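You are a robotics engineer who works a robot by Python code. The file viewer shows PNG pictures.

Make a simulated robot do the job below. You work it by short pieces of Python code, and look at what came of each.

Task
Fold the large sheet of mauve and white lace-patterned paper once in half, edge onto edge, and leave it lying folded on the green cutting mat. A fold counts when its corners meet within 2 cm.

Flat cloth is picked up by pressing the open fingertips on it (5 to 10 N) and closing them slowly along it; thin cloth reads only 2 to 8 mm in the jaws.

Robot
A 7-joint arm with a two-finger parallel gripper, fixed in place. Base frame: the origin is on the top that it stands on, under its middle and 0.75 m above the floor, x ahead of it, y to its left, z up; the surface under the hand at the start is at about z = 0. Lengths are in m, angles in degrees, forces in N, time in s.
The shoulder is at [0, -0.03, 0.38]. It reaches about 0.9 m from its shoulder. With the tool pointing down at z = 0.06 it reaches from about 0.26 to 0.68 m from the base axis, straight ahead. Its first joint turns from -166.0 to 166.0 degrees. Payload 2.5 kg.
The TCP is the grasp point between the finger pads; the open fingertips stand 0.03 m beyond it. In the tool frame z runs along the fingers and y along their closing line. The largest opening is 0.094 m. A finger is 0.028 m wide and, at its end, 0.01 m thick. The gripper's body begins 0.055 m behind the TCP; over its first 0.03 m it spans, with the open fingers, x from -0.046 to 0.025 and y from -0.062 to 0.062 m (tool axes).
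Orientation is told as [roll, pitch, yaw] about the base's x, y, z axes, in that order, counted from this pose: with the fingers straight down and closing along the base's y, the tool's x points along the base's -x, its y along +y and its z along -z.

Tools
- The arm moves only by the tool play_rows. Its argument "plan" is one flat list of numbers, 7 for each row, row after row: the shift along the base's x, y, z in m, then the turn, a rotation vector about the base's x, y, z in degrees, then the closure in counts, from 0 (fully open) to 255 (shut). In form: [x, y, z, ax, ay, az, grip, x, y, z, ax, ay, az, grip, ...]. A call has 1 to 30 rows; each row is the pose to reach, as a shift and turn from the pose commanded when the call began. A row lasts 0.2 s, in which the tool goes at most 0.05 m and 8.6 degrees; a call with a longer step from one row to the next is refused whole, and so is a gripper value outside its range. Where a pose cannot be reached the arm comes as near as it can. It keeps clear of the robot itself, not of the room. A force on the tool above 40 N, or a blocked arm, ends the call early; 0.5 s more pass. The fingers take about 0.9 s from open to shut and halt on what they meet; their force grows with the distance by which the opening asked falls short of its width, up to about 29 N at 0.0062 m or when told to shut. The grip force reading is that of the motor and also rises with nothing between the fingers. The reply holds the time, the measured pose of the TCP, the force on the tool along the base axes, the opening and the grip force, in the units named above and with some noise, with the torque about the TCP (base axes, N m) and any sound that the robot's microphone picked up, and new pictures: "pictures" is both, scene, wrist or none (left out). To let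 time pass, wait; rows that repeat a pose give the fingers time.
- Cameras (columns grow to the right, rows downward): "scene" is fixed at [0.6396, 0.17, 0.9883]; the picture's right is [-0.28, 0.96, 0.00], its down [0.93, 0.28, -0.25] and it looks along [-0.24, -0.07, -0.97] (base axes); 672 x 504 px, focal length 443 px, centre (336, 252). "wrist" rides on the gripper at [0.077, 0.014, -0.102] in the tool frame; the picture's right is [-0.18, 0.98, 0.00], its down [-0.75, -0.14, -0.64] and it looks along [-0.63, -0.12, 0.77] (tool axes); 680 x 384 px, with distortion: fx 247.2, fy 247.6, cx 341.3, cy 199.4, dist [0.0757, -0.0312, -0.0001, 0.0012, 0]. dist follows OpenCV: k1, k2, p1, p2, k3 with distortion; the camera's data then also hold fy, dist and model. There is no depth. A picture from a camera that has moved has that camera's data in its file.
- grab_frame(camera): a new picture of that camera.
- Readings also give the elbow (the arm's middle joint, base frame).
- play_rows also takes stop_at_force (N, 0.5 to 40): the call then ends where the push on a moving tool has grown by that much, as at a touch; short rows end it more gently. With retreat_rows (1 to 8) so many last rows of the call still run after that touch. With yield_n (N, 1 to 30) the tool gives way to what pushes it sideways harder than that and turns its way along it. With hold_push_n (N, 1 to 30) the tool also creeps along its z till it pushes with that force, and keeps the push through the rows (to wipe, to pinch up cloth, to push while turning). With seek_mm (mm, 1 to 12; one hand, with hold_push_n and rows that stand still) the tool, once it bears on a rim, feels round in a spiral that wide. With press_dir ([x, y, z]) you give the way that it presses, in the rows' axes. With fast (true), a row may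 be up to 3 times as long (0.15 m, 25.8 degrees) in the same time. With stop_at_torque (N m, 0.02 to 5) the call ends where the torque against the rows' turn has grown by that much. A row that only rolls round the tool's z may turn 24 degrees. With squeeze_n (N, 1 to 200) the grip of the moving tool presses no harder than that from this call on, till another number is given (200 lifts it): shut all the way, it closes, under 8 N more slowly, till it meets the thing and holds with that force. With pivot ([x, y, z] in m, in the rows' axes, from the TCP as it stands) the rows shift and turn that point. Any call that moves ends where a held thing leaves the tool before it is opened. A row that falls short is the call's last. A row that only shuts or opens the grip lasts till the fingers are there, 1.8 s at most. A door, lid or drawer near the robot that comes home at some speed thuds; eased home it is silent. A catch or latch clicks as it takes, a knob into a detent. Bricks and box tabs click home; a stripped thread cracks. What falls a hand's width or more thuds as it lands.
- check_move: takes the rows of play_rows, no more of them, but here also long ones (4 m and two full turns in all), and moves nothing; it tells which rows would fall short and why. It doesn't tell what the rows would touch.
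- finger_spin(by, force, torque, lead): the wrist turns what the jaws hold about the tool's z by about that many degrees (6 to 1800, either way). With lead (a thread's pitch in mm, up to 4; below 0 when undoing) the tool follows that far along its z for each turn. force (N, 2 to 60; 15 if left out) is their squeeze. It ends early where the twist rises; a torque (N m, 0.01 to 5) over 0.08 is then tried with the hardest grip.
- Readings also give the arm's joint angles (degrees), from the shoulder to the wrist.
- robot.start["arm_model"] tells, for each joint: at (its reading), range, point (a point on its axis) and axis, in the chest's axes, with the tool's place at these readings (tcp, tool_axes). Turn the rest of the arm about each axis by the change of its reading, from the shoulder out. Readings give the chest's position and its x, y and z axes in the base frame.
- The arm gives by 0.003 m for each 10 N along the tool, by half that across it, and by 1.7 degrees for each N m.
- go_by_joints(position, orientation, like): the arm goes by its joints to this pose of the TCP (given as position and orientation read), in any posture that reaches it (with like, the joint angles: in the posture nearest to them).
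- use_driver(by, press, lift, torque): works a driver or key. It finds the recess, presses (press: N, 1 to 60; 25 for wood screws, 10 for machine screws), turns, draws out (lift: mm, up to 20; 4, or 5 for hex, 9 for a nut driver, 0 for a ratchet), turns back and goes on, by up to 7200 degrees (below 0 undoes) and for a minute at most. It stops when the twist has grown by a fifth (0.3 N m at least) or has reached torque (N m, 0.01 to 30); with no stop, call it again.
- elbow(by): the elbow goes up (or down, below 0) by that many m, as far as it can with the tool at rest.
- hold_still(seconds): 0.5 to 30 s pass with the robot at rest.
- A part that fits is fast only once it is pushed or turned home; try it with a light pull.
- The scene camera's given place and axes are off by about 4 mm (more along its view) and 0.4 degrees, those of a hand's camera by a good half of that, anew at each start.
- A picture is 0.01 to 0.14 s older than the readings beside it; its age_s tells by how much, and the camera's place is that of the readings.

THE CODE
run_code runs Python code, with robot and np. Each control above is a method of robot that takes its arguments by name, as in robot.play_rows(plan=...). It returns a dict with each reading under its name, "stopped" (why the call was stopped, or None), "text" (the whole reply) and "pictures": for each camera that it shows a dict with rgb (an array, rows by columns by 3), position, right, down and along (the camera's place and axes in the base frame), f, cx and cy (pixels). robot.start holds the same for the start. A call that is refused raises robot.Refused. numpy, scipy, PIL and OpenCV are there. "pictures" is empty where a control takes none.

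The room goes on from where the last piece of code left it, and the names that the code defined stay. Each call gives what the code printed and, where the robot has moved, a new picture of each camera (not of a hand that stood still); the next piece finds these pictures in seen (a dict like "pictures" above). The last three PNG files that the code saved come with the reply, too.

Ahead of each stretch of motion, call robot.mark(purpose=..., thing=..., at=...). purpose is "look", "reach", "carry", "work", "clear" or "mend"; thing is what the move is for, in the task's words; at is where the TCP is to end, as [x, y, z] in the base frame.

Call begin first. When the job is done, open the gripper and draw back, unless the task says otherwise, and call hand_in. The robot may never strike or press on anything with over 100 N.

Request:
begin()

```text
The code runs in /workdir/runs/start0.
clock: 0.0
position: [0.4064, 0.0811, 0.2394]
orientation: [-0.1, 0.1, 0.0]
contact_force: [-0.3, -0.3, 0.1]
wrist_torque: [-0.01, 0.04, -0.03]
finger_gap: 0.0941
gripper_force: 0.0
joint angles: [-17.4, 27.7, -2.5, 116.7, 2.0, 35.6, 13.6]
elbow: [0.1931, 0.0274, 0.6877]
chest position: [-0.0001, -0.0002, 0.3797]
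chest axes: [[1.0, 0.0, 0.0], [0.0, 1.0, 0.0], [0.0, 0.0, 1.0]]
at 0 s; pictures: scene, wrist
```

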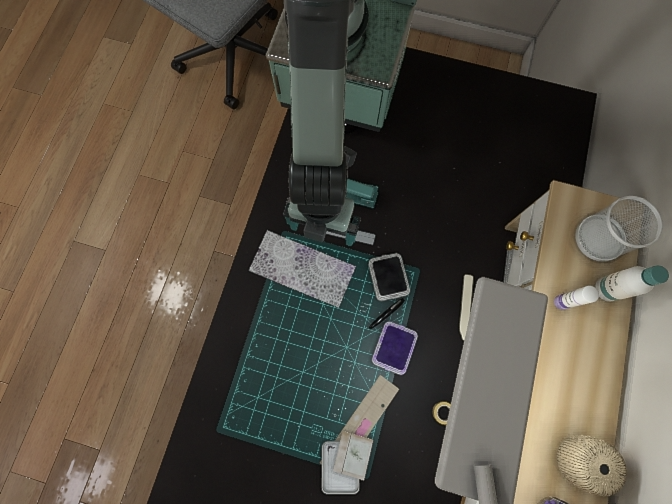

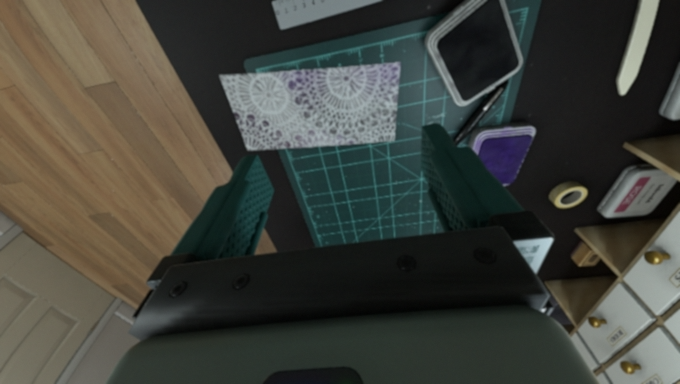

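```python
import json, cv2
from PIL import Image
s=robot.start
print({k:v for k,v in s.items() if k not in('pictures',)})
for n,p in s['pictures'].items():
    print(n,{k:v for k,v in p.items() if k!='rgb'})
sc=s['pictures']['scene']['rgb']
Image.fromarray(sc[170:340,220:440]).resize((220*5,170*5),Image.BICUBIC).save('a.png')
w=s['pictures']['wrist']['rgb']
Image.fromarray(w[0:220,180:560]).resize((380*3,220*3),Image.BICUBIC).save('b.png')
Image.fromarray(sc).resize((672*2,504*2),Image.BICUBIC).save('c.png')
```

```text
{'stopped': None, 'text': 'clock: 0.0\nposition: [0.4064, 0.0811, 0.2394]\norientation: [-0.1, 0.1, 0.0]\ncontact_force: [-0.3, -0.3, 0.1]\nwrist_torque: [-0.01, 0.04, -0.03]\nfinger_gap: 0.0941\ngripper_force: 0.0\njoint angles: [-17.4, 27.7, -2.5, 116.7, 2.0, 35.6, 13.6]\nelbow: [0.1931, 0.0274, 0.6877]\nchest position: [-0.0001, -0.0002, 0.3797]\nchest axes: [[1.0, 0.0, 0.0], [0.0, 1.0, 0.0], [0.0, 0.0, 1.0]]', 'clock': 0.0, 'position': [0.4064, 0.0811, 0.2394], 'orientation': [-0.1, 0.1, 0.0], 'contact_force': [-0.3, -0.3, 0.1], 'wrist_torque': [-0.01, 0.04, -0.03], 'finger_gap': 0.0941, 'gripper_force': 0.0, 'joint angles': [-17.4, 27.7, -2.5, 116.7, 2.0, 35.6, 13.6], 'elbow': [0.1931, 0.0274, 0.6877], 'chest position': [-0.0001, -0.0002, 0.3797], 'chest axes': [[1.0, 0.0, 0.0], [0.0, 1.0, 0.0], [0.0, 0.0, 1.0]], 'arm_model': {'at': [-17.43, 27.68, -2.5, 116.72, 1.99, 35.63, 13.6], 'range': [[-164.0, 164.0], [-84.0, 118.0], [-147.0, 147.0], [2.0, 147.0], [-164.0, 164.0], [-115.0, 115.0], [-172.0, 172.0]], 'point': [[0.0, -0.03, -0.11], [0.0, -0.03, 0.0], [0.0486, -0.0147, 0.0972], [0.194, 0.0292, 0.3066], [0.2819, 0.0518, 0.2439], [0.4068, 0.0821, 0.0647], [0.4068, 0.0821, -0.0053]], 'axis': [[0.0, 0.0, -1.0], [-0.2996, 0.9541, 0.0], [0.4432, 0.1392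, 0.8856], [-0.2625, 0.9647, -0.0202], [0.5664, 0.1371, -0.8127], [-0.2353, 0.9719, 0.0], [0.0002, 0.0, -1.0]], 'slides': [False, False, False, False, False, False, False], 'tcp': [0.4069, 0.0821, -0.1403], 'tool_axes': [[-1.0, -0.0001, -0.0002], [-0.0001, 1.0, 0.0], [0.0002, 0.0, -1.0]]}}
scene {'position': array([0.6396, 0.17  , 0.9883]), 'right': array([-0.2841,  0.9588,  0.    ]), 'down': array([ 0.9289,  0.2753, -0.2478]), 'along': array([-0.2376, -0.0704, -0.9688]), 'f': 443.0, 'cx': 336.0, 'cy': 252.0, 'age_s': 0.102}
wrist {'position': array([0.3297, 0.0953, 0.341 ]), 'right': array([ 1.852e-01,  9.827e-01, -4.000e-04]), 'down': array([ 0.7539, -0.1419,  0.6416]), 'along': array([ 0.6304, -0.119 , -0.7671]), 'f': 247.2, 'cx': 341.3, 'cy': 199.4, 'fy': 247.6, 'dist': array([ 0.0757, -0.0312, -0.0001,  0.0012,  0.    ]), 'model': 'radial', 'age_s': 0.087}
at 0 s; pictures: a.png, b.png, c.png
```

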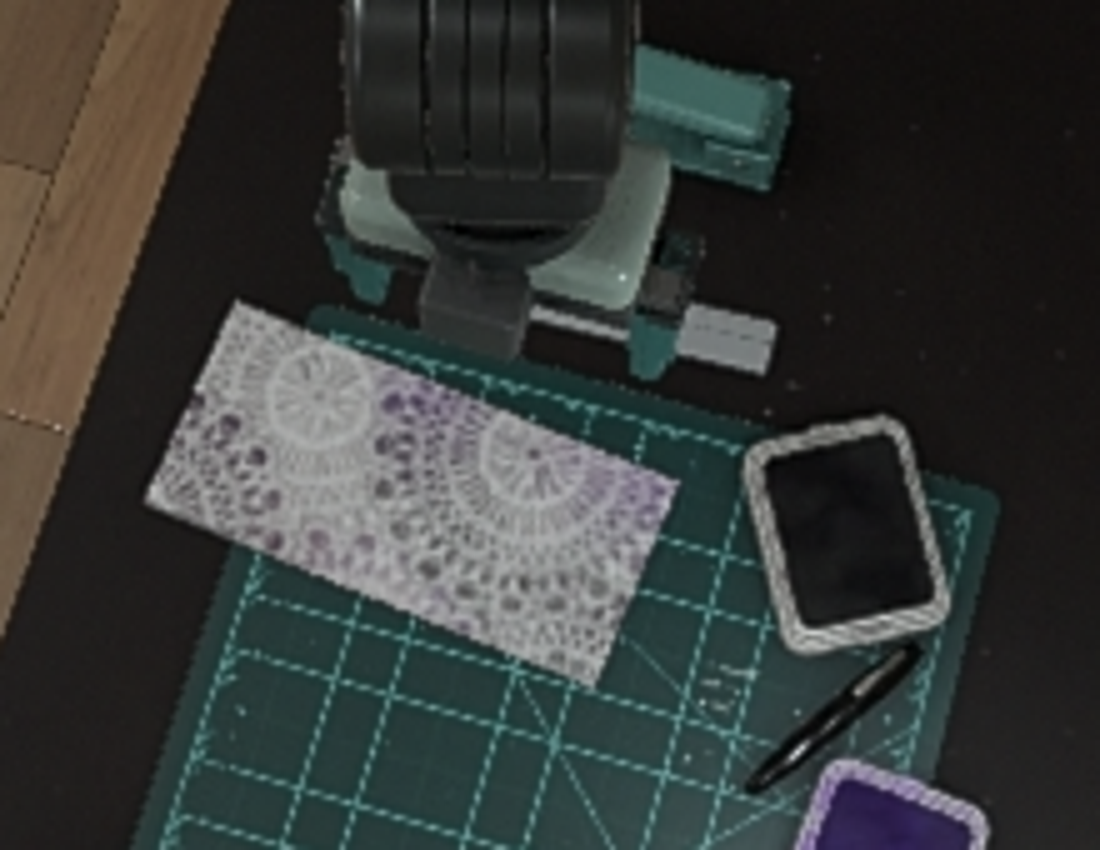

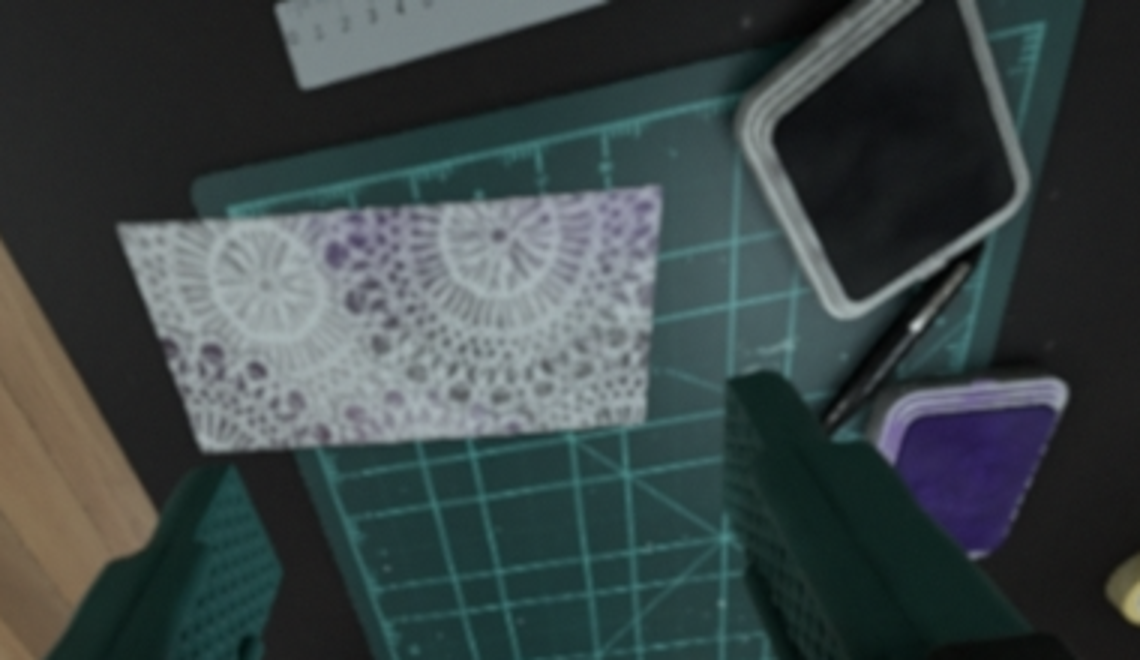

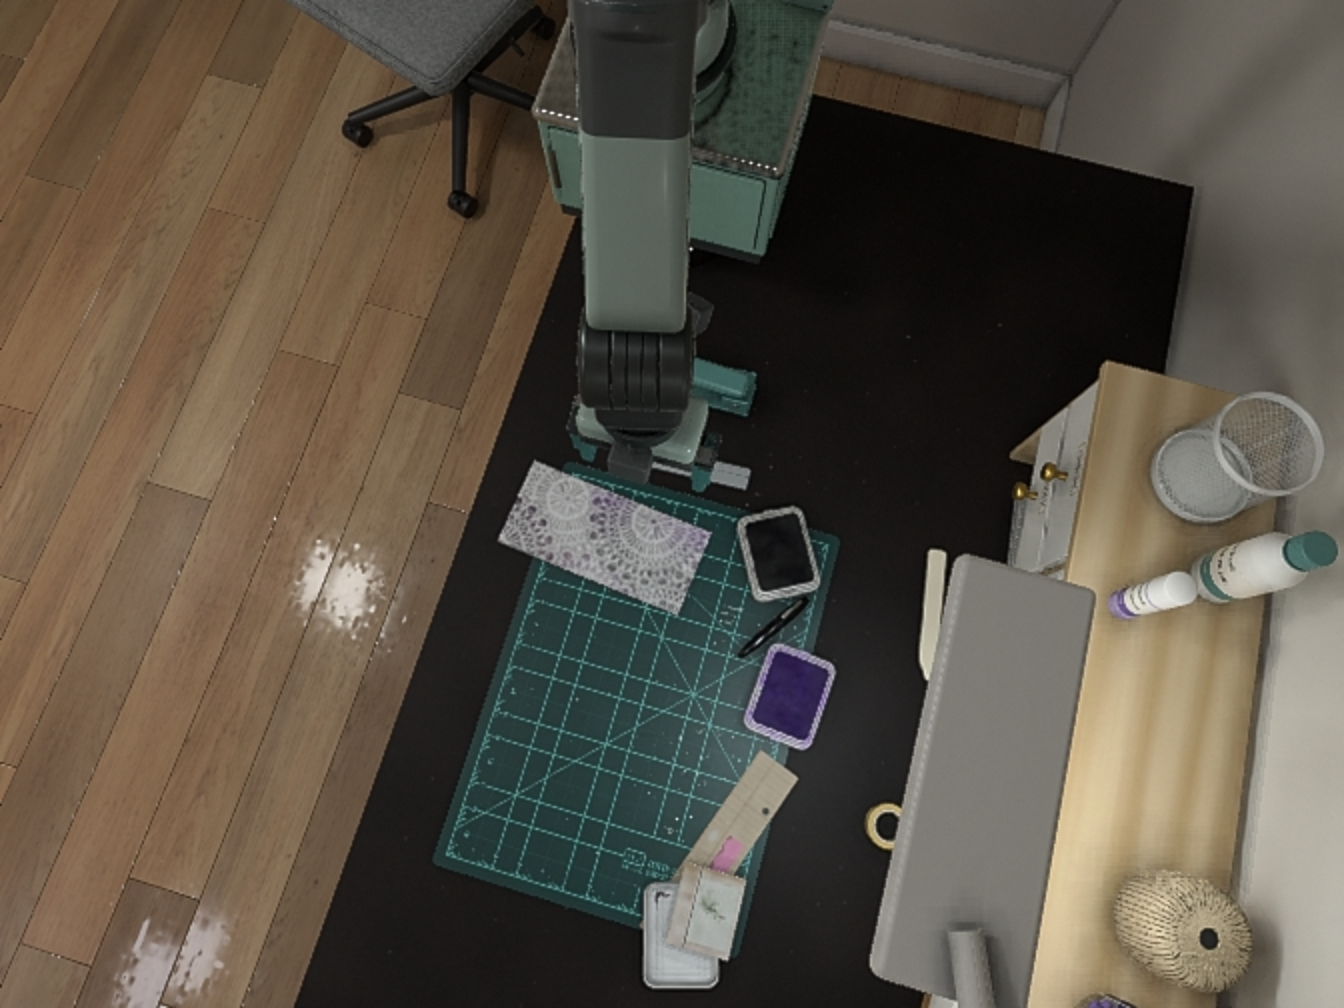

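```python
def ray(p,u,v):
    if 'dist' in p and p['dist'] is not None:
        K=np.array([[p['f'],0,p['cx']],[0,p.get('fy',p['f']),p['cy']],[0,0,1]])
        xy=cv2.undistortPoints(np.array([[[u,v]]],float),K,np.array(p['dist'],float))[0,0]
    else:
        xy=np.array([(u-p['cx'])/p['f'],(v-p['cy'])/p['f']])
    d=np.array(p['along'])+xy[0]*np.array(p['right'])+xy[1]*np.array(p['down'])
    return np.array(p['position'],float),d/np.linalg.norm(d)
def onz(p,u,v,z=0):
    o,d=ray(p,u,v); return o+d*(z-o[2])/d[2]
def proj(p,X):
    X=np.atleast_2d(np.array(X,float))-np.array(p['position'])
    c=np.stack([X@np.array(p['right']),X@np.array(p['down']),X@np.array(p['along'])],1)
    K=np.array([[p['f'],0,p['cx']],[0,p.get('fy',p['f']),p['cy']],[0,0,1]])
    dist=np.array(p['dist'],float) if 'dist' in p else np.zeros(5)
    return cv2.projectPoints(c,np.zeros(3),np.zeros(3),K,dist)[0][:,0]
def tri(rs):
    A=np.zeros((3,3));b=np.zeros(3)
    for o,d in rs:
        M=np.eye(3)-np.outer(d,d);A+=M;b+=M@o
    X=np.linalg.solve(A,b)
    return X,[np.linalg.norm((np.eye(3)-np.outer(d,d))@(X-o)) for o,d in rs]
S0=s['pictures']['scene'];W0=s['pictures']['wrist']
sp=[(237,298),(681,482),(595,688),(145,500),(313,305),(1000,492)]
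wp=[(117,224),(662,185),(645,424),(201,453),(190,180),None]
np.set_printoptions(precision=4,suppress=True)
for a,b in zip(sp,wp):
    ua=(220+(a[0]+.5)/5-.5,170+(a[1]+.5)/5-.5)
    print('scene z0',onz(S0,*ua))
    if b:
        ub=(180+(b[0]+.5)/3-.5,(b[1]+.5)/3-.5)
        print('   wrist z0',onz(W0,*ub),' tri',tri([ray(S0,*ua),ray(W0,*ub)]))
for uv in [(433/2,863/2),(737/2,960/2),(585/2,215/2),(297/2,1005/2),(470/2,510/2),(400/2,705/2)]:
    print(uv,onz(S0,*uv))
def topdown(p,x0,x1,y0,y1,z=0,res=0.0005):
    xs=np.arange(x0,x1,res);ys=np.arange(y0,y1,res)
    Y,X=np.meshgrid(ys,xs)
    P=np.stack([X.ravel(),Y.ravel(),np.full(X.size,z)],1)
    uv=proj(p,P).reshape(X.shape+(2,)).astype(np.float32)
    return cv2.remap(p['rgb'],uv[...,0],uv[...,1],cv2.INTER_CUBIC)
Image.fromarray(topdown(S0,0.2,0.9,-0.25,0.4,res=0.0007)).save('a.png')
Image.fromarray(topdown(W0,0.25,0.7,-0.25,0.3)).save('b.png')
```

```text
scene z0 [ 0.3903 -0.0718  0.    ]
   wrist z0 [ 0.3834 -0.0699  0.    ]  tri (array([ 0.3861, -0.0762, -0.0148]), [np.float64(0.0008520214788883138), np.float64(0.00085202147888835)])
scene z0 [0.416  0.1509 0.    ]
   wrist z0 [0.4099 0.1525 0.    ]  tri (array([ 0.413 ,  0.1524, -0.0102]), [np.float64(0.001849031440266589), np.float64(0.00184903144026651)])
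scene z0 [0.5175 0.1399 0.    ]
   wrist z0 [0.5132 0.1416 0.    ]  tri (array([ 0.5165,  0.141 , -0.0055]), [np.float64(0.0013635401939214849), np.float64(0.001363540193921509)])
scene z0 [ 0.4935 -0.0811  0.    ]
   wrist z0 [ 0.4879 -0.0819  0.    ]  tri (array([ 0.4918, -0.0844, -0.0076]), [np.float64(0.0014453054979976616), np.float64(0.0014453054979976312)])
scene z0 [ 0.3835 -0.0367  0.    ]
   wrist z0 [ 0.3737 -0.0333  0.    ]  tri (array([ 0.377 , -0.0422, -0.0246]), [np.float64(0.0003397701090717503), np.float64(0.00033977010907179997)])
scene z0 [0.3792 0.2918 0.    ]
(216.5, 431.5) [ 0.8387 -0.031   0.    ]
(368.5, 480.0) [0.8376 0.2977 0.    ]
(292.5, 107.5) [ 0.069  -0.1131  0.    ]
(148.5, 502.5) [ 1.0031 -0.1157  0.    ]
(235.0, 255.0) [ 0.47   -0.1224 -0.    ]
(200.0, 352.5) [ 0.6978 -0.1215  0.    ]
at 0 s; pictures: a.png, b.png
```

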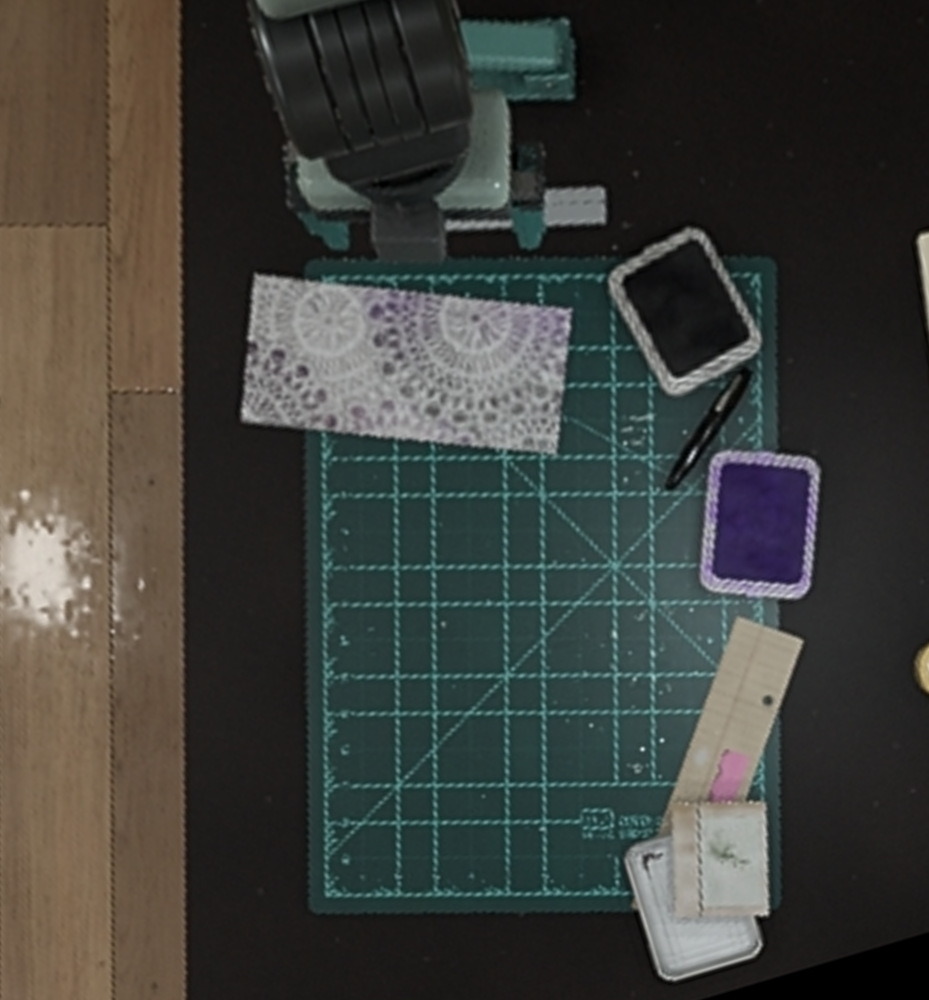

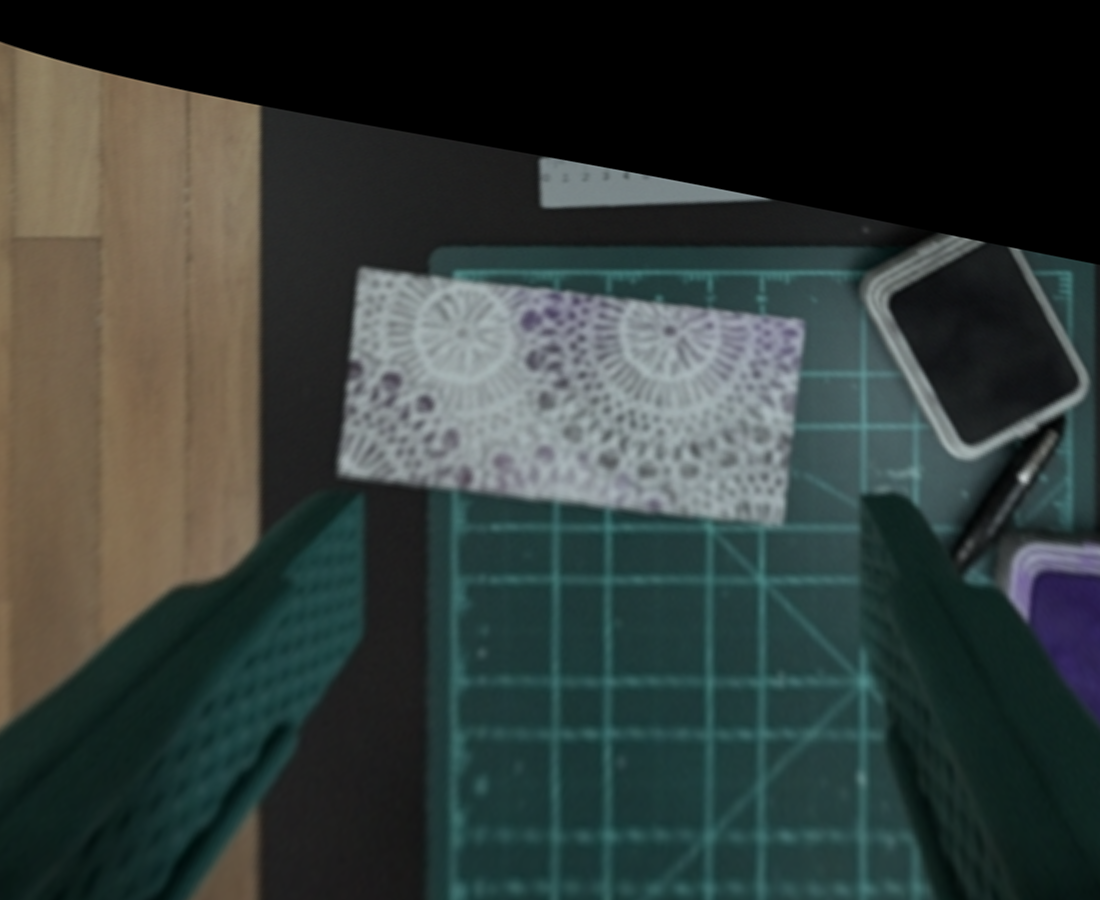

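```python
def avg(cam,n=8):
    fs=[robot.grab_frame(camera=cam) for _ in range(n)]
    ps=[f['pictures'][cam] if 'pictures' in f else f for f in fs]
    p=dict(ps[-1]); p['rgb']=np.clip(np.mean([q['rgb'].astype(float) for q in ps],0),0,255).astype(np.uint8)
    for k in('position','right','down','along'): p[k]=np.mean([q[k] for q in ps],0)
    return p
Wa=avg('wrist');Sa=avg('scene')
from scipy.ndimage import map_coordinates
def trace(p,A,B,z=0,n=40,half=0.006,sign=1):
    A=np.array(A);B=np.array(B);t=(B-A)/np.linalg.norm(B-A);nn=np.array([t[1],-t[0]])*sign
    g=p['rgb'].astype(float)[...,0]
    out=[]
    ds=np.linspace(-half,half,61)
    for f in np.linspace(0.03,0.97,n):
        prof=0
        for e in(-0.002,-0.001,0,0.001,0.002):
            P=A+(B-A)*f+t*e+ds[:,None]*nn
            uv=proj(p,np.c_[P,np.full(len(P),z)])
            prof=prof+map_coordinates(g,[uv[:,1],uv[:,0]],order=3)/5
        lo=prof[-12:].mean();hi=prof[:22].max()
        th=lo+0.4*(hi-lo)
        i=np.where(prof>th)[0].max()
        d=ds[i]+(prof[i]-th)/(prof[i]-prof[min(i+1,60)]+1e-9)*(ds[1]-ds[0])
        out.append((f*np.linalg.norm(B-A),d))
    return np.array(out)
a=trace(Wa,[0.3834,-0.0699],[0.4099,0.1525],sign=-1);b=trace(Wa,[0.4879,-0.0819],[0.5132,0.1416],sign=1)
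print(np.c_[a*1000,b*1000].round(1))
Image.fromarray(topdown(Wa,0.35,0.55,-0.13,0.18,res=0.00025)).save('a.png')
Image.fromarray(topdown(Sa,0.35,0.55,-0.13,0.18,res=0.00025)).save('b.png')
```

```text
[[  6.7  -0.    6.7  -0.2]
 [ 12.1  -0.3  12.2   0.1]
 [ 17.5  -0.3  17.6  -0. ]
 [ 22.9   0.   23.    0.2]
 [ 28.3  -0.7  28.4  -0. ]
 [ 33.7  -0.4  33.9  -0.2]
 [ 39.1   0.1  39.3   0.2]
 [ 44.5  -0.5  44.7   0.1]
 [ 49.9   0.1  50.1   0.2]
 [ 55.3  -0.4  55.5   0.2]
 [ 60.7  -0.5  61.   -0. ]
 [ 66.1  -0.6  66.4   0.1]
 [ 71.5  -0.3  71.8  -0. ]
 [ 76.9   0.1  77.2  -0.2]
 [ 82.3   0.2  82.6   0.4]
 [ 87.7  -0.   88.1   0.3]
 [ 93.1   0.6  93.5   0.6]
 [ 98.5   0.2  98.9   0.8]
 [103.9   0.6 104.3   0.2]
 [109.3   0.5 109.8   0.1]
 [114.7  -0.3 115.2   0.2]
 [120.1   0.4 120.6   0.1]
 [125.5   0.2 126.    0.2]
 [130.9  -0.2 131.4   0.6]
 [136.3   0.2 136.9   0.5]
 [141.7   0.1 142.3   0.5]
 [147.1   0.1 147.7   0.3]
 [152.5   0.  153.1   0.4]
 [157.9  -0.  158.5   0.4]
 [163.3   0.3 164.   -0.1]
 [168.7   0.3 169.4   0.3]
 [174.1  -0.1 174.8  -0.2]
 [179.5   0.1 180.2  -0.2]
 [184.9   0.1 185.7  -0.3]
 [190.3  -0.3 191.1  -0.3]
 [195.7   0.1 196.5  -0.5]
 [201.1   0.  201.9  -0.5]
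 [206.5   0.2 207.3  -0.1]
 [211.9   0.2 212.8   0.6]
 [217.3   0.3 218.2   1.5]]
at 0 s; pictures: a.png, b.png
```

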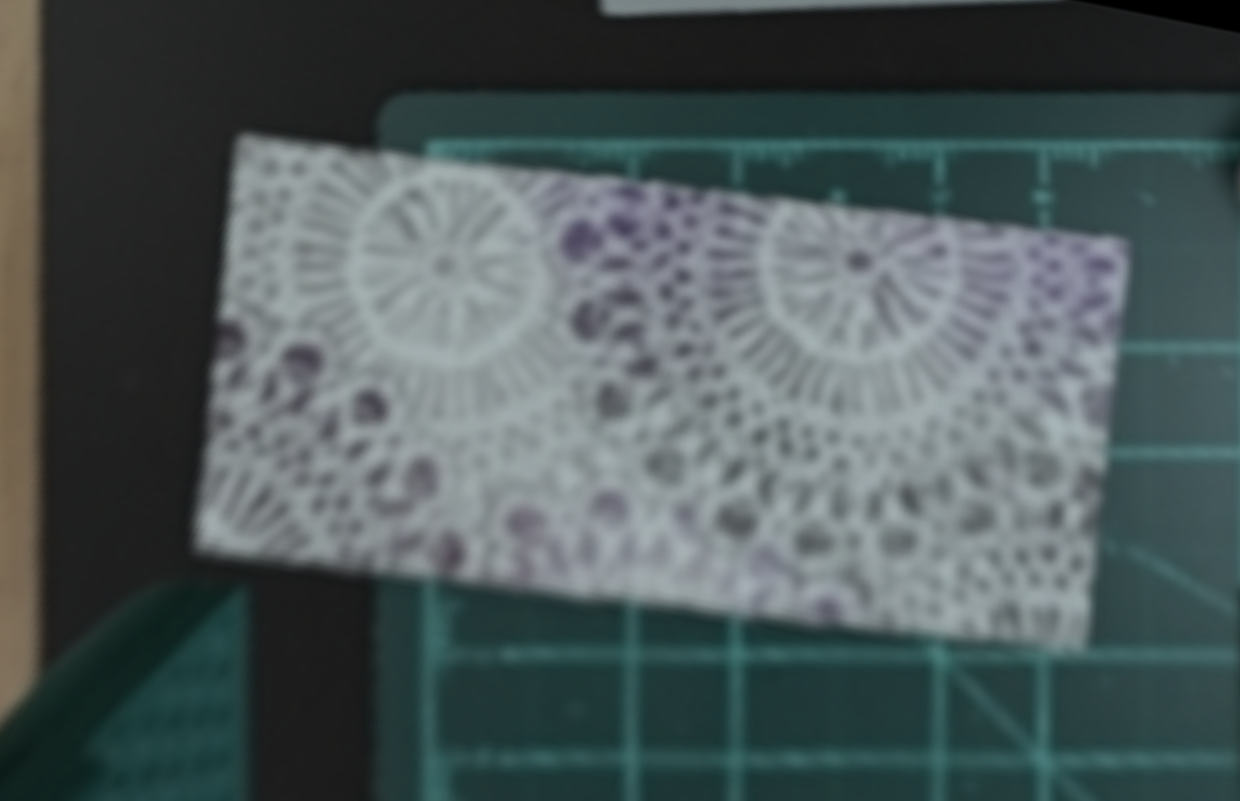

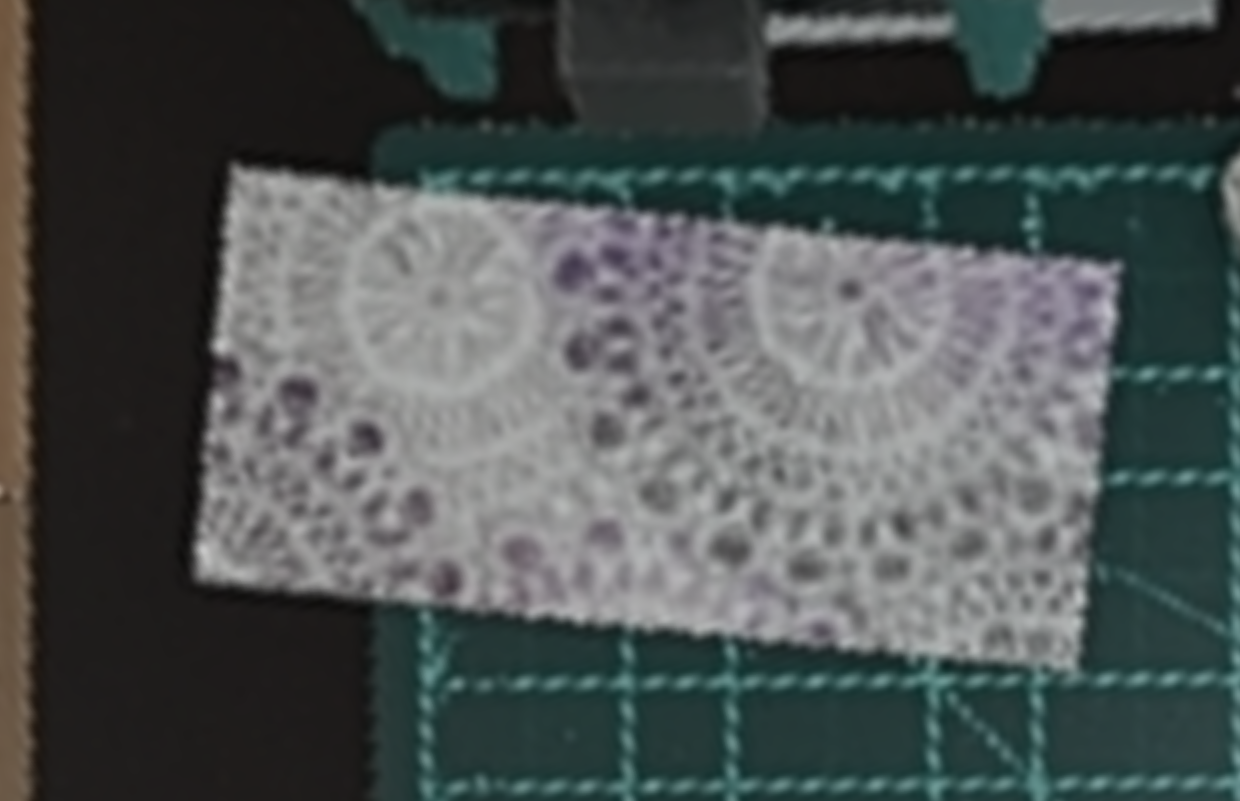

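```python
from scipy.spatial.transform import Rotation as Rot, Slerp
def RPY(r,p,y): return Rot.from_euler('xyz',[r,p,y],degrees=True)
cmd={'p':np.array([0.4066,0.0815,0.2395]),'R':RPY(0,0,0),'g':0}
def show(r): print(r['text'])
def play(poses,**kw):
    plan=[]
    for p,R,g in poses:
        plan+=list(np.array(p)-cmd['p'])+list((R*cmd['R'].inv()).as_rotvec(degrees=True))+[float(round(g))]
    plan=[float(x) for x in plan]
    if kw.pop('check',False): return robot.check_move(plan=plan)
    r=robot.play_rows(plan=plan,**kw)
    if r['stopped'] is None and 'hold_push_n' not in kw:
        cmd.update(p=np.array(poses[-1][0],float),R=poses[-1][1],g=poses[-1][2])
    else:
        cmd.update(p=np.array(r['position'],float),R=poses[-1][1],g=poses[-1][2])
    return r
def ease(t): return t*t*(3-2*t)
def line(p,R,g,n,p0=None,R0=None,g0=None,e=ease):
    p0=cmd['p'] if p0 is None else np.array(p0);R0=cmd['R'] if R0 is None else R0;g0=cmd['g'] if g0 is None else g0
    sl=Slerp([0,1],Rot.concatenate([R0,R]))
    return [(p0+(np.array(p)-p0)*e(i/n),sl(e(i/n)),g0+(g-g0)*e(i/n)) for i in range(1,n+1)]
C=np.array([0.4486,0.0356]);YAW=-6.6
robot.mark(purpose='reach',thing='lace-patterned paper, its middle line',at=[C[0],C[1],0.033])
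r=play(line([C[0],C[1],0.062],RPY(0,0,YAW),80,9));show(r)
Wb=avg('wrist');Sb=avg('scene')
Image.fromarray(topdown(Wb,0.35,0.55,-0.13,0.18,z=0.0,res=0.00025)).save('a.png')
Image.fromarray(Wb['rgb']).resize((1360,768),Image.BICUBIC).save('b.png')
print({k:v for k,v in Wb.items() if k!='rgb'})
```

```text
clock: 2.3
position: [0.4469, 0.0348, 0.0626]
orientation: [0.3, -0.1, -6.4]
contact_force: [-0.1, -0.4, 0.0]
wrist_torque: [-0.02, 0.0, 0.04]
finger_gap: 0.0642
gripper_force: 0.0
joint angles: [-9.2, 53.9, -1.4, 108.3, 4.5, 17.7, 10.5]
elbow: [0.3167, 0.0205, 0.5665]
joints allow a turn about the tool's z of: [210.0, -240.0]
chest position: [-0.0001, -0.0002, 0.3797]
chest axes: [[1.0, 0.0, 0.0], [0.0, 1.0, 0.0], [0.0, 0.0, 1.0]]
{'position': array([0.3734, 0.0559, 0.165 ]), 'right': array([0.292 , 0.9564, 0.0047]), 'down': array([ 0.7319, -0.2267,  0.6426]), 'along': array([ 0.6157, -0.1841, -0.7662]), 'f': 247.2, 'cx': 341.3, 'cy': 199.4, 'fy': 247.6, 'dist': array([ 0.0757, -0.0312, -0.0001,  0.0012,  0.    ]), 'model': 'radial', 'age_s': 0.098}
at 2 s; pictures: scene, wrist, a.png, b.png
```

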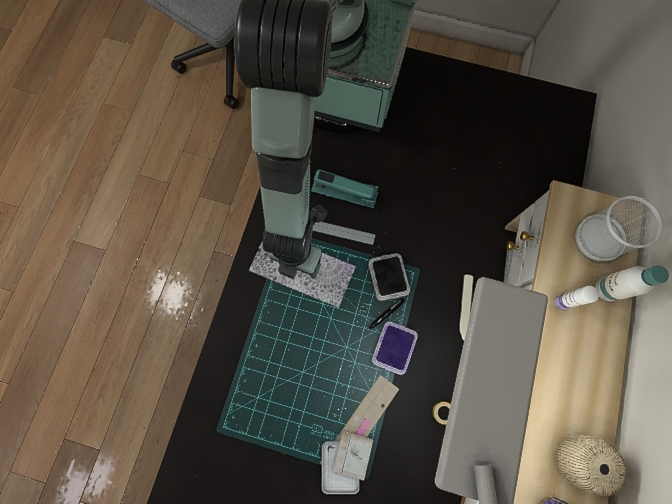

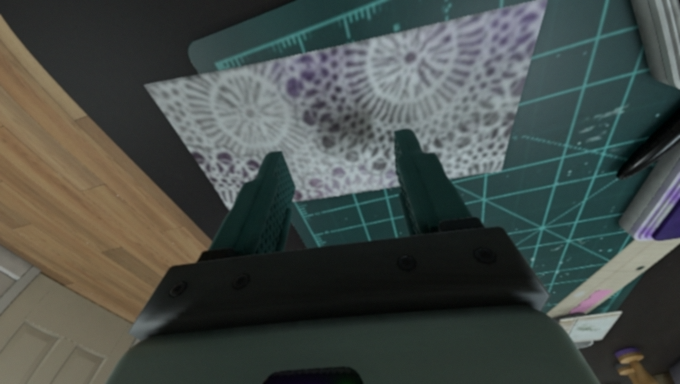

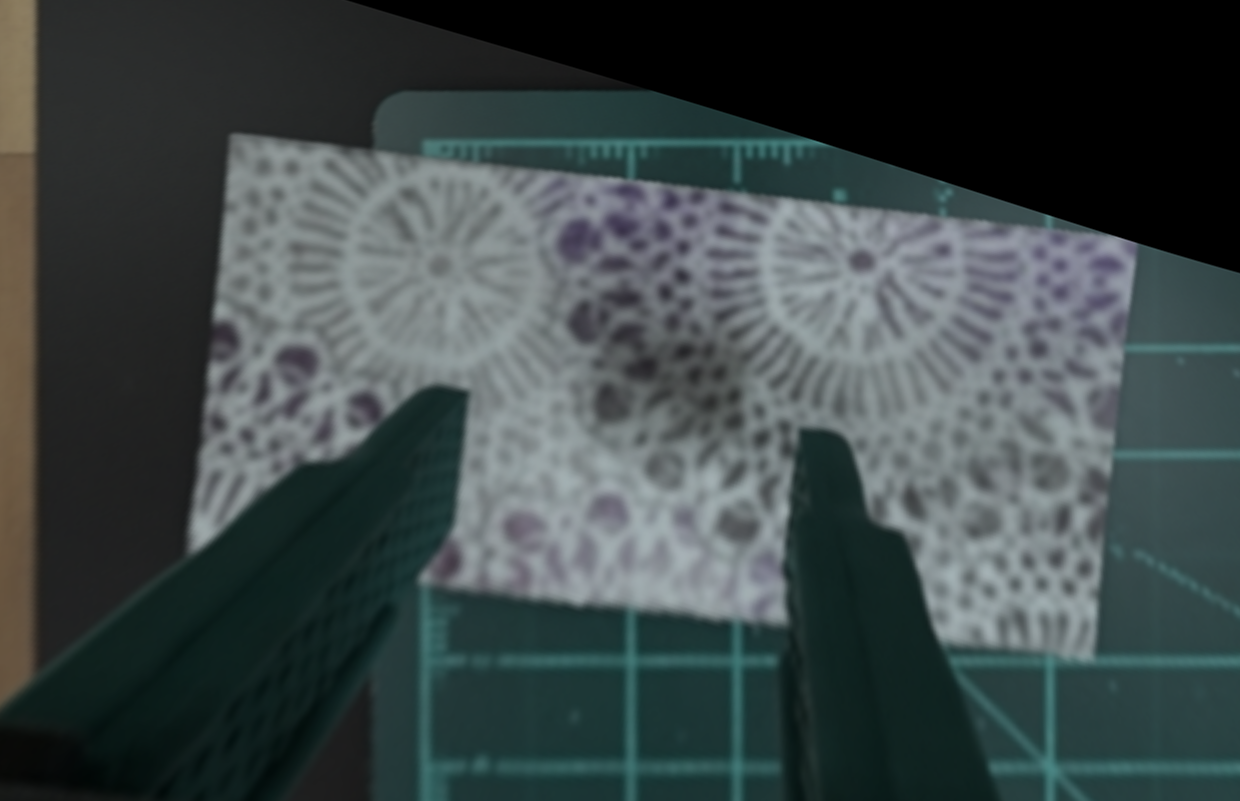

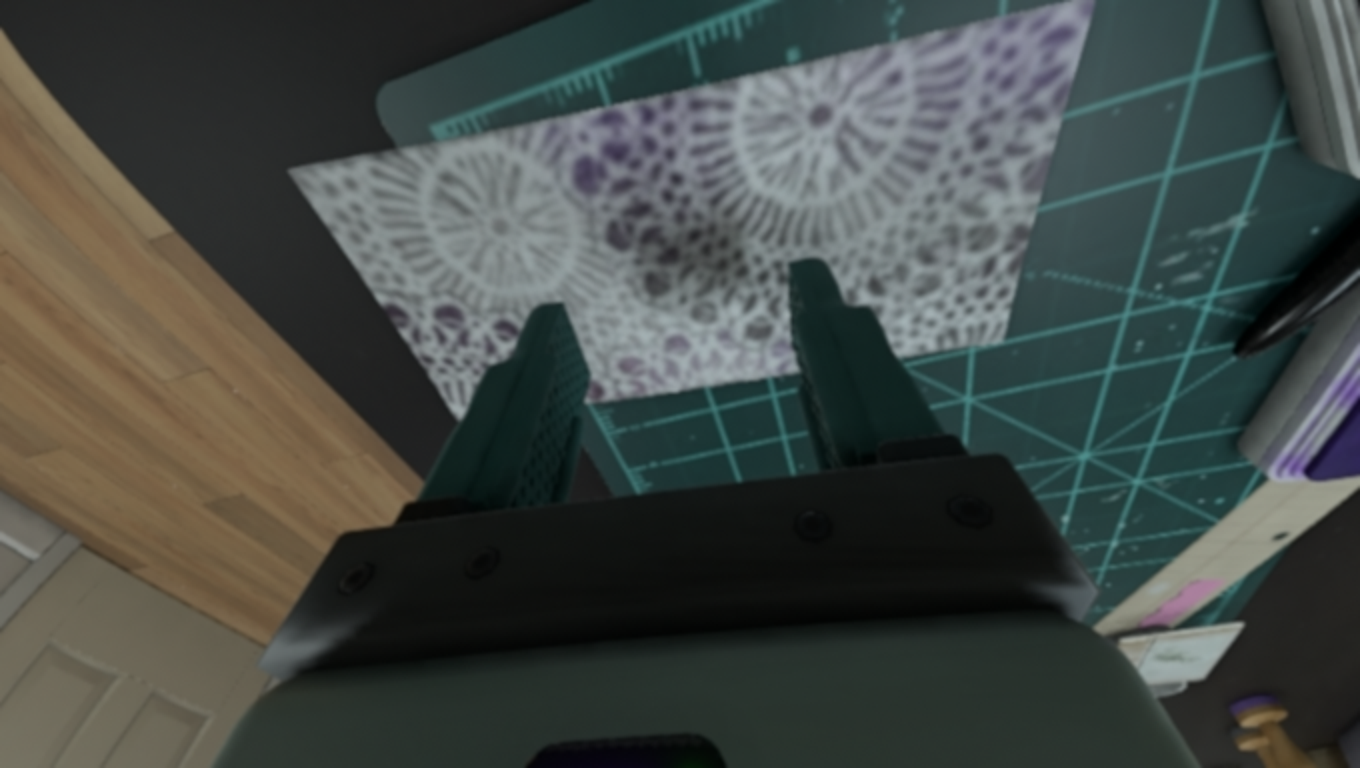

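```python
pairs={'c1':((237,132),(230,133)),'c2':((1130,240),(1138,240)),'c3':((1087,652),(1095,660)),'dotL':((445,264),(440,264)),'dotR':((859,261),(862,260)),'mat':((427,143),(424,141)),'d3':((738,518),(737,521)),'g':((1045,654),(1049,660))}
for k,(a,b) in pairs.items():
    Pa=[0.35+a[1]*.00025,-0.13+a[0]*.00025,0];Pb=[0.35+b[1]*.00025,-0.13+b[0]*.00025,0]
    ua=proj(Wa,Pa)[0];ub=proj(Wb,Pb)[0]
    print(k,tri([ray(Wa,*ua),ray(Wb,*ub)]))
g=robot.grab_frame(camera='wrist');print(g.keys())
def toolR(o): return (RPY(*o)*Rot.from_matrix(np.diag([-1,1,-1]))).as_matrix()
T=toolR(r['orientation']);P=np.array(r['position'])
print('cam in tool',T.T@(Wb['position']-P))
im=cv2.resize(Wb['rgb'],None,fx=4,fy=4,interpolation=cv2.INTER_CUBIC)
for sy in(-1,1):
  for x in(-0.014,0.014):
    for dy in(0,0.01):
        uv=proj(Wb,P+T@np.array([x,sy*(0.0321+dy),0.03]))[0]
        cv2.circle(im,(int(uv[0]*4+1.5),int(uv[1]*4+1.5)),3,(255,0,0),-1)
Image.fromarray(im[400:1100,900:1900]).save('a.png')
for uv in[(562/2-.25,303/2-.25),(790/2-.25,262/2-.25)]:
    o,d=ray(Wb,*uv);o=T.T@(o-P);d=T.T@d;print(o+d*(0.03-o[2])/d[2])
```

```text
c1 (array([ 0.3826, -0.0685,  0.0048]), [np.float64(0.0003944257544397038), np.float64(0.0003944257544396854)])
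c2 (array([0.409 , 0.1518, 0.0045]), [np.float64(4.2729308522829446e-05), np.float64(4.272930852285485e-05)])
c3 (array([0.5103, 0.141 , 0.0053]), [np.float64(0.00015770341089586755), np.float64(0.00015770341089602107)])
dotL (array([ 0.4134, -0.0153,  0.0102]), [np.float64(1.3694052256109912e-05), np.float64(1.3694052256047196e-05)])
dotR (array([0.4143, 0.0849, 0.0034]), [np.float64(0.00011110949201601922), np.float64(0.00011110949201585896)])
mat (array([ 0.3848, -0.0213,  0.0055]), [np.float64(2.2683296880562532e-05), np.float64(2.2683296880506804e-05)])
d3 (array([0.4788, 0.0545, 0.002 ]), [np.float64(0.00029124355926835944), np.float64(0.0002912435592682248)])
g (array([0.5119, 0.1308, 0.0034]), [np.float64(0.00023206342551298793), np.float64(0.0002320634255129832)])
dict_keys(['stopped', 'text', 'taken', 'pictures'])
cam in tool [ 0.0752  0.0133 -0.1025]
[ 0.0097 -0.0359  0.03  ]
[0.0102 0.0317 0.03  ]
at 2 s; pictures: a.png
```

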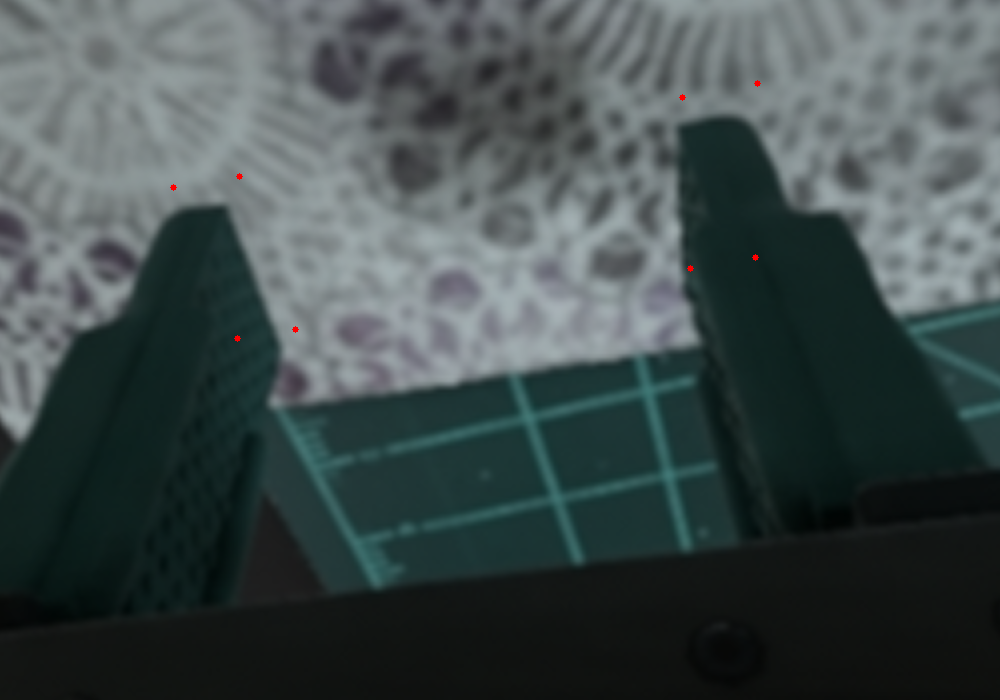

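```python
C=np.array([0.4455,0.0378])
robot.mark(purpose='reach',thing='lace-patterned paper, its middle line',at=[C[0],C[1],0.032])
R0=RPY(0,0,YAW)
ps=[([C[0]+0.0015,C[1]-0.001,0.052],R0,80),([C[0],C[1],0.042],R0,80)]+[([C[0],C[1],z],R0,80) for z in (0.038,0.035,0.033,0.031,0.029,0.027,0.025)]
r=play(ps,stop_at_force=4);show(r)
Wc=avg('wrist',4)
Image.fromarray(Wc['rgb']).resize((1360,768),Image.BICUBIC).save('b.png')
```

```text
clock: 4.6
position: [0.4454, 0.0385, 0.0341]
orientation: [0.2, -0.1, -6.4]
contact_force: [-0.7, -0.6, 0.0]
wrist_torque: [0.0, -0.01, -0.02]
finger_gap: 0.0642
gripper_force: 0.1
joint angles: [-9.6, 57.9, -1.2, 107.1, 4.7, 14.8, 10.8]
elbow: [0.3241, 0.0203, 0.5428]
joints allow a turn about the tool's z of: [210.0, -250.0]
chest position: [-0.0001, -0.0002, 0.3797]
chest axes: [[1.0, 0.0, 0.0], [0.0, 1.0, 0.0], [0.0, 0.0, 1.0]]
stopped in row 7: the force on the tool changed by as much as was asked; the commanded pose now lies on the row's line, as far along as the tool got
at 5 s; pictures: scene, wrist, b.png
```

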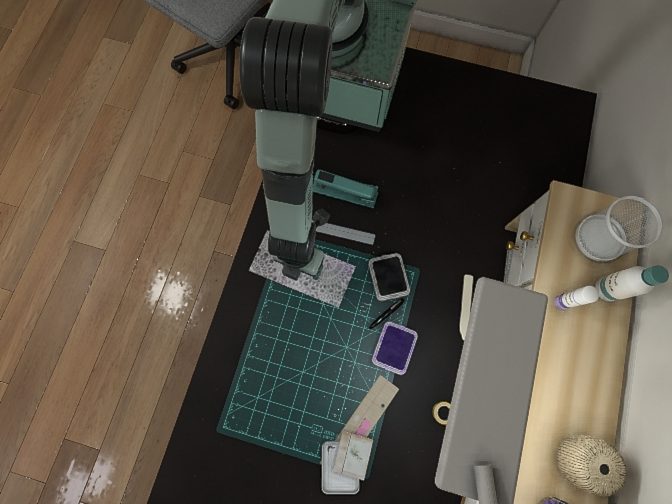

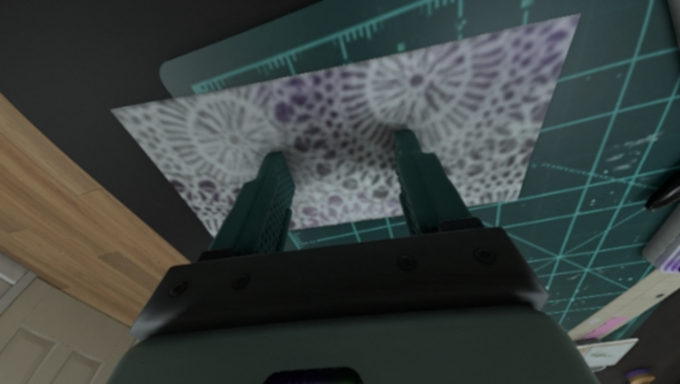

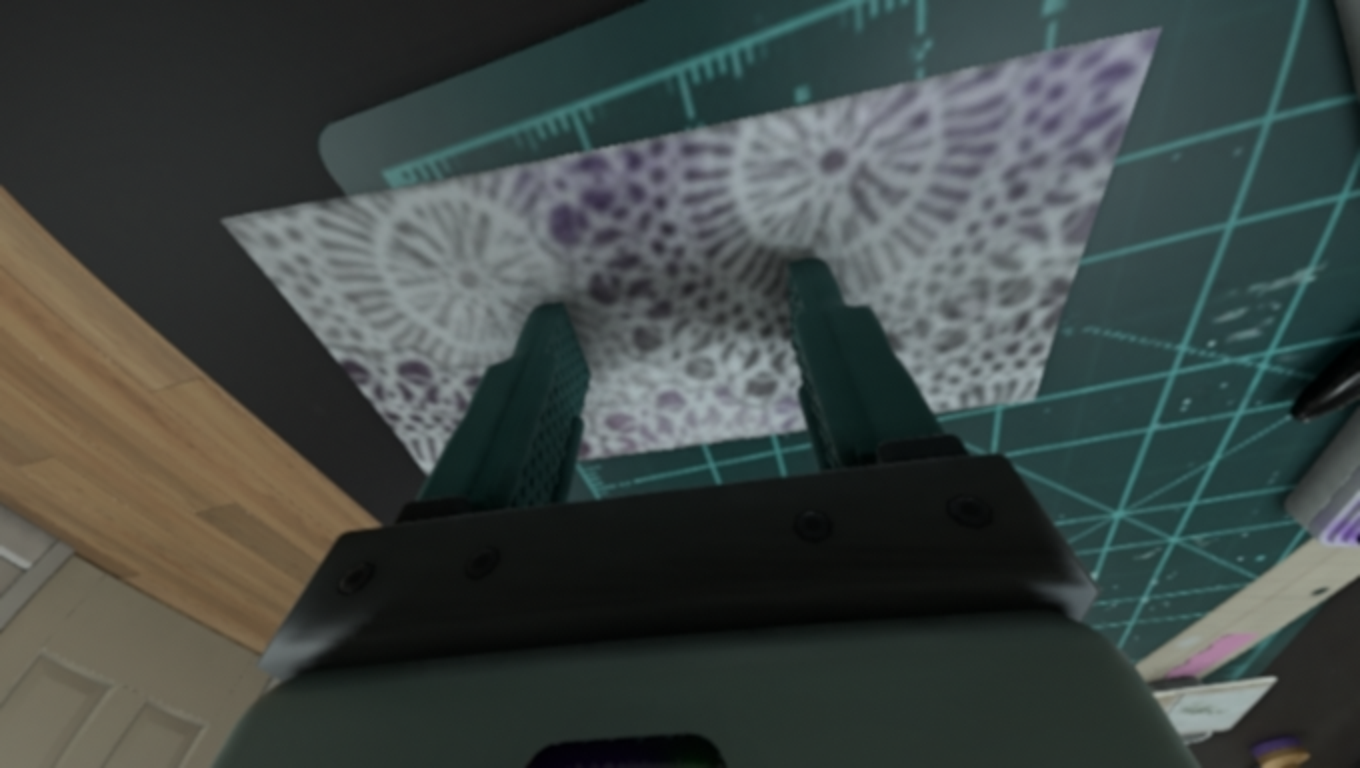

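```python
zs=0.0035
Image.fromarray(topdown(Wc,0.35,0.55,-0.13,0.18,z=zs,res=0.00025)).save('a.png')
f=lambda u,v: onz(Wc,u/2-.25,v/2-.25,zs)[:2]
c1=f(220,219);c2=f(1161,28);c3=f(1036,399);fl=f(562,304);fr=f(790,263)
u=(c2-c1)/np.linalg.norm(c2-c1)
print(c1,c2,c3,'len',np.linalg.norm(c2-c1),'w',np.linalg.norm(c3-c2),'ang',np.degrees(np.arctan2(u[0],u[1])),np.degrees(np.arctan2(*(fr-fl))))
print('left',(fl-c1)@u,'gap',(fr-fl)@u,'right',(c2-fr)@u)
```

```text
[ 0.3824 -0.0692] [0.409  0.1532] [0.5119 0.1428] len 0.22396243026295365 w 0.10342813310775292 ang 6.812220400426732 6.157296754962296
left 0.07840944082776734 gap 0.06780339230985319 right 0.07774959712533314
at 5 s; pictures: a.png
```

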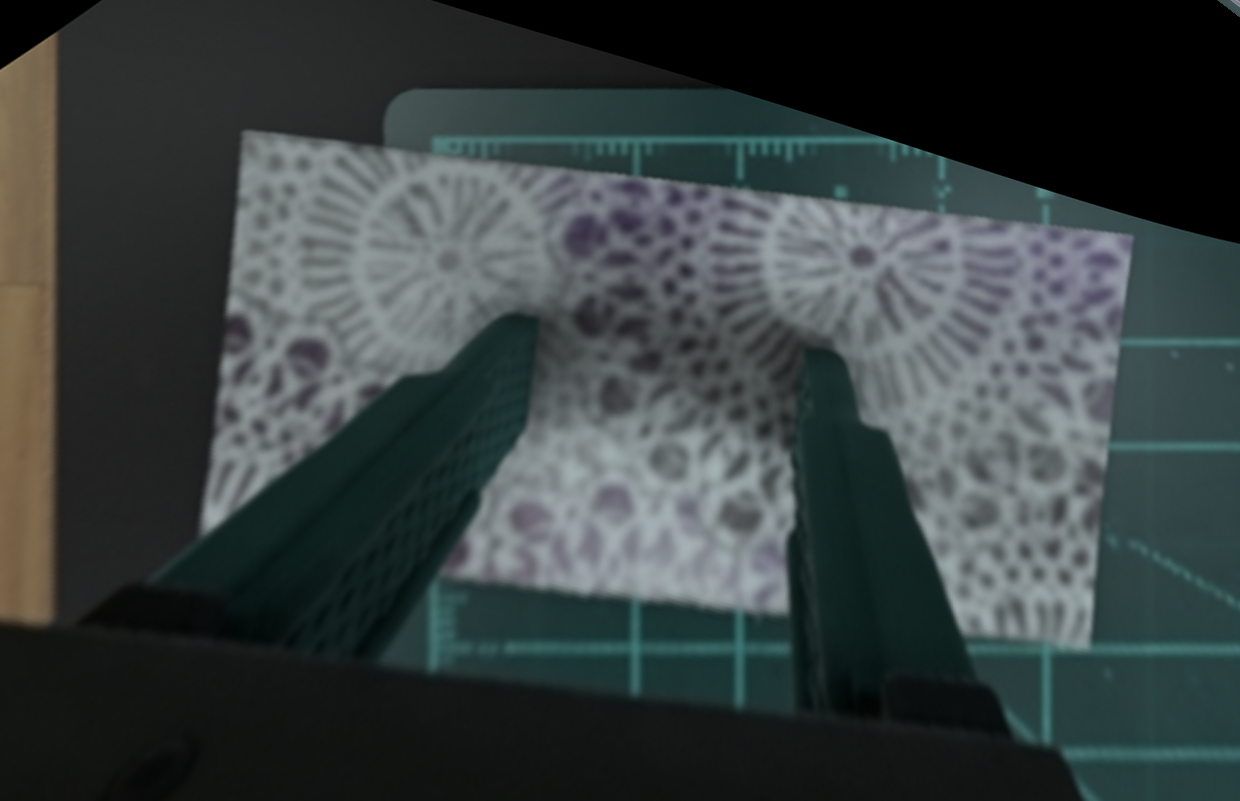

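```python
robot.mark(purpose='work',thing='lace-patterned paper: pinch up its middle line',at=[C[0],C[1],0.032])
cmd['p']=np.array([C[0],C[1],0.034])
p=cmd['p'].copy()
ps=[(p,R0,80)]*5+[(p,R0,g) for g in np.linspace(89,143,7)]
r=play(ps,hold_push_n=7);show(r)
Wd=avg('wrist',4)
Image.fromarray(Wd['rgb']).resize((1360,768),Image.BICUBIC).save('b.png')
```

```text
clock: 7.3
position: [0.4454, 0.0382, 0.0336]
orientation: [0.0, -0.2, -6.4]
contact_force: [-0.4, 0.4, 9.9]
mean force: [-0.67, -0.11, 6.83]
wrist_torque: [0.0, 0.04, 0.01]
finger_gap: 0.0402
gripper_force: 1.8
joint angles: [-9.9, 58.0, -1.5, 106.9, 4.8, 14.9, 11.0]
elbow: [0.3254, 0.0287, 0.544]
joints allow a turn about the tool's z of: [210.0, -250.0]
chest position: [-0.0001, -0.0002, 0.3797]
chest axes: [[1.0, 0.0, 0.0001], [0.0, 1.0, 0.0], [-0.0001, 0.0, 1.0]]
at 7 s; pictures: scene, wrist, b.png
```

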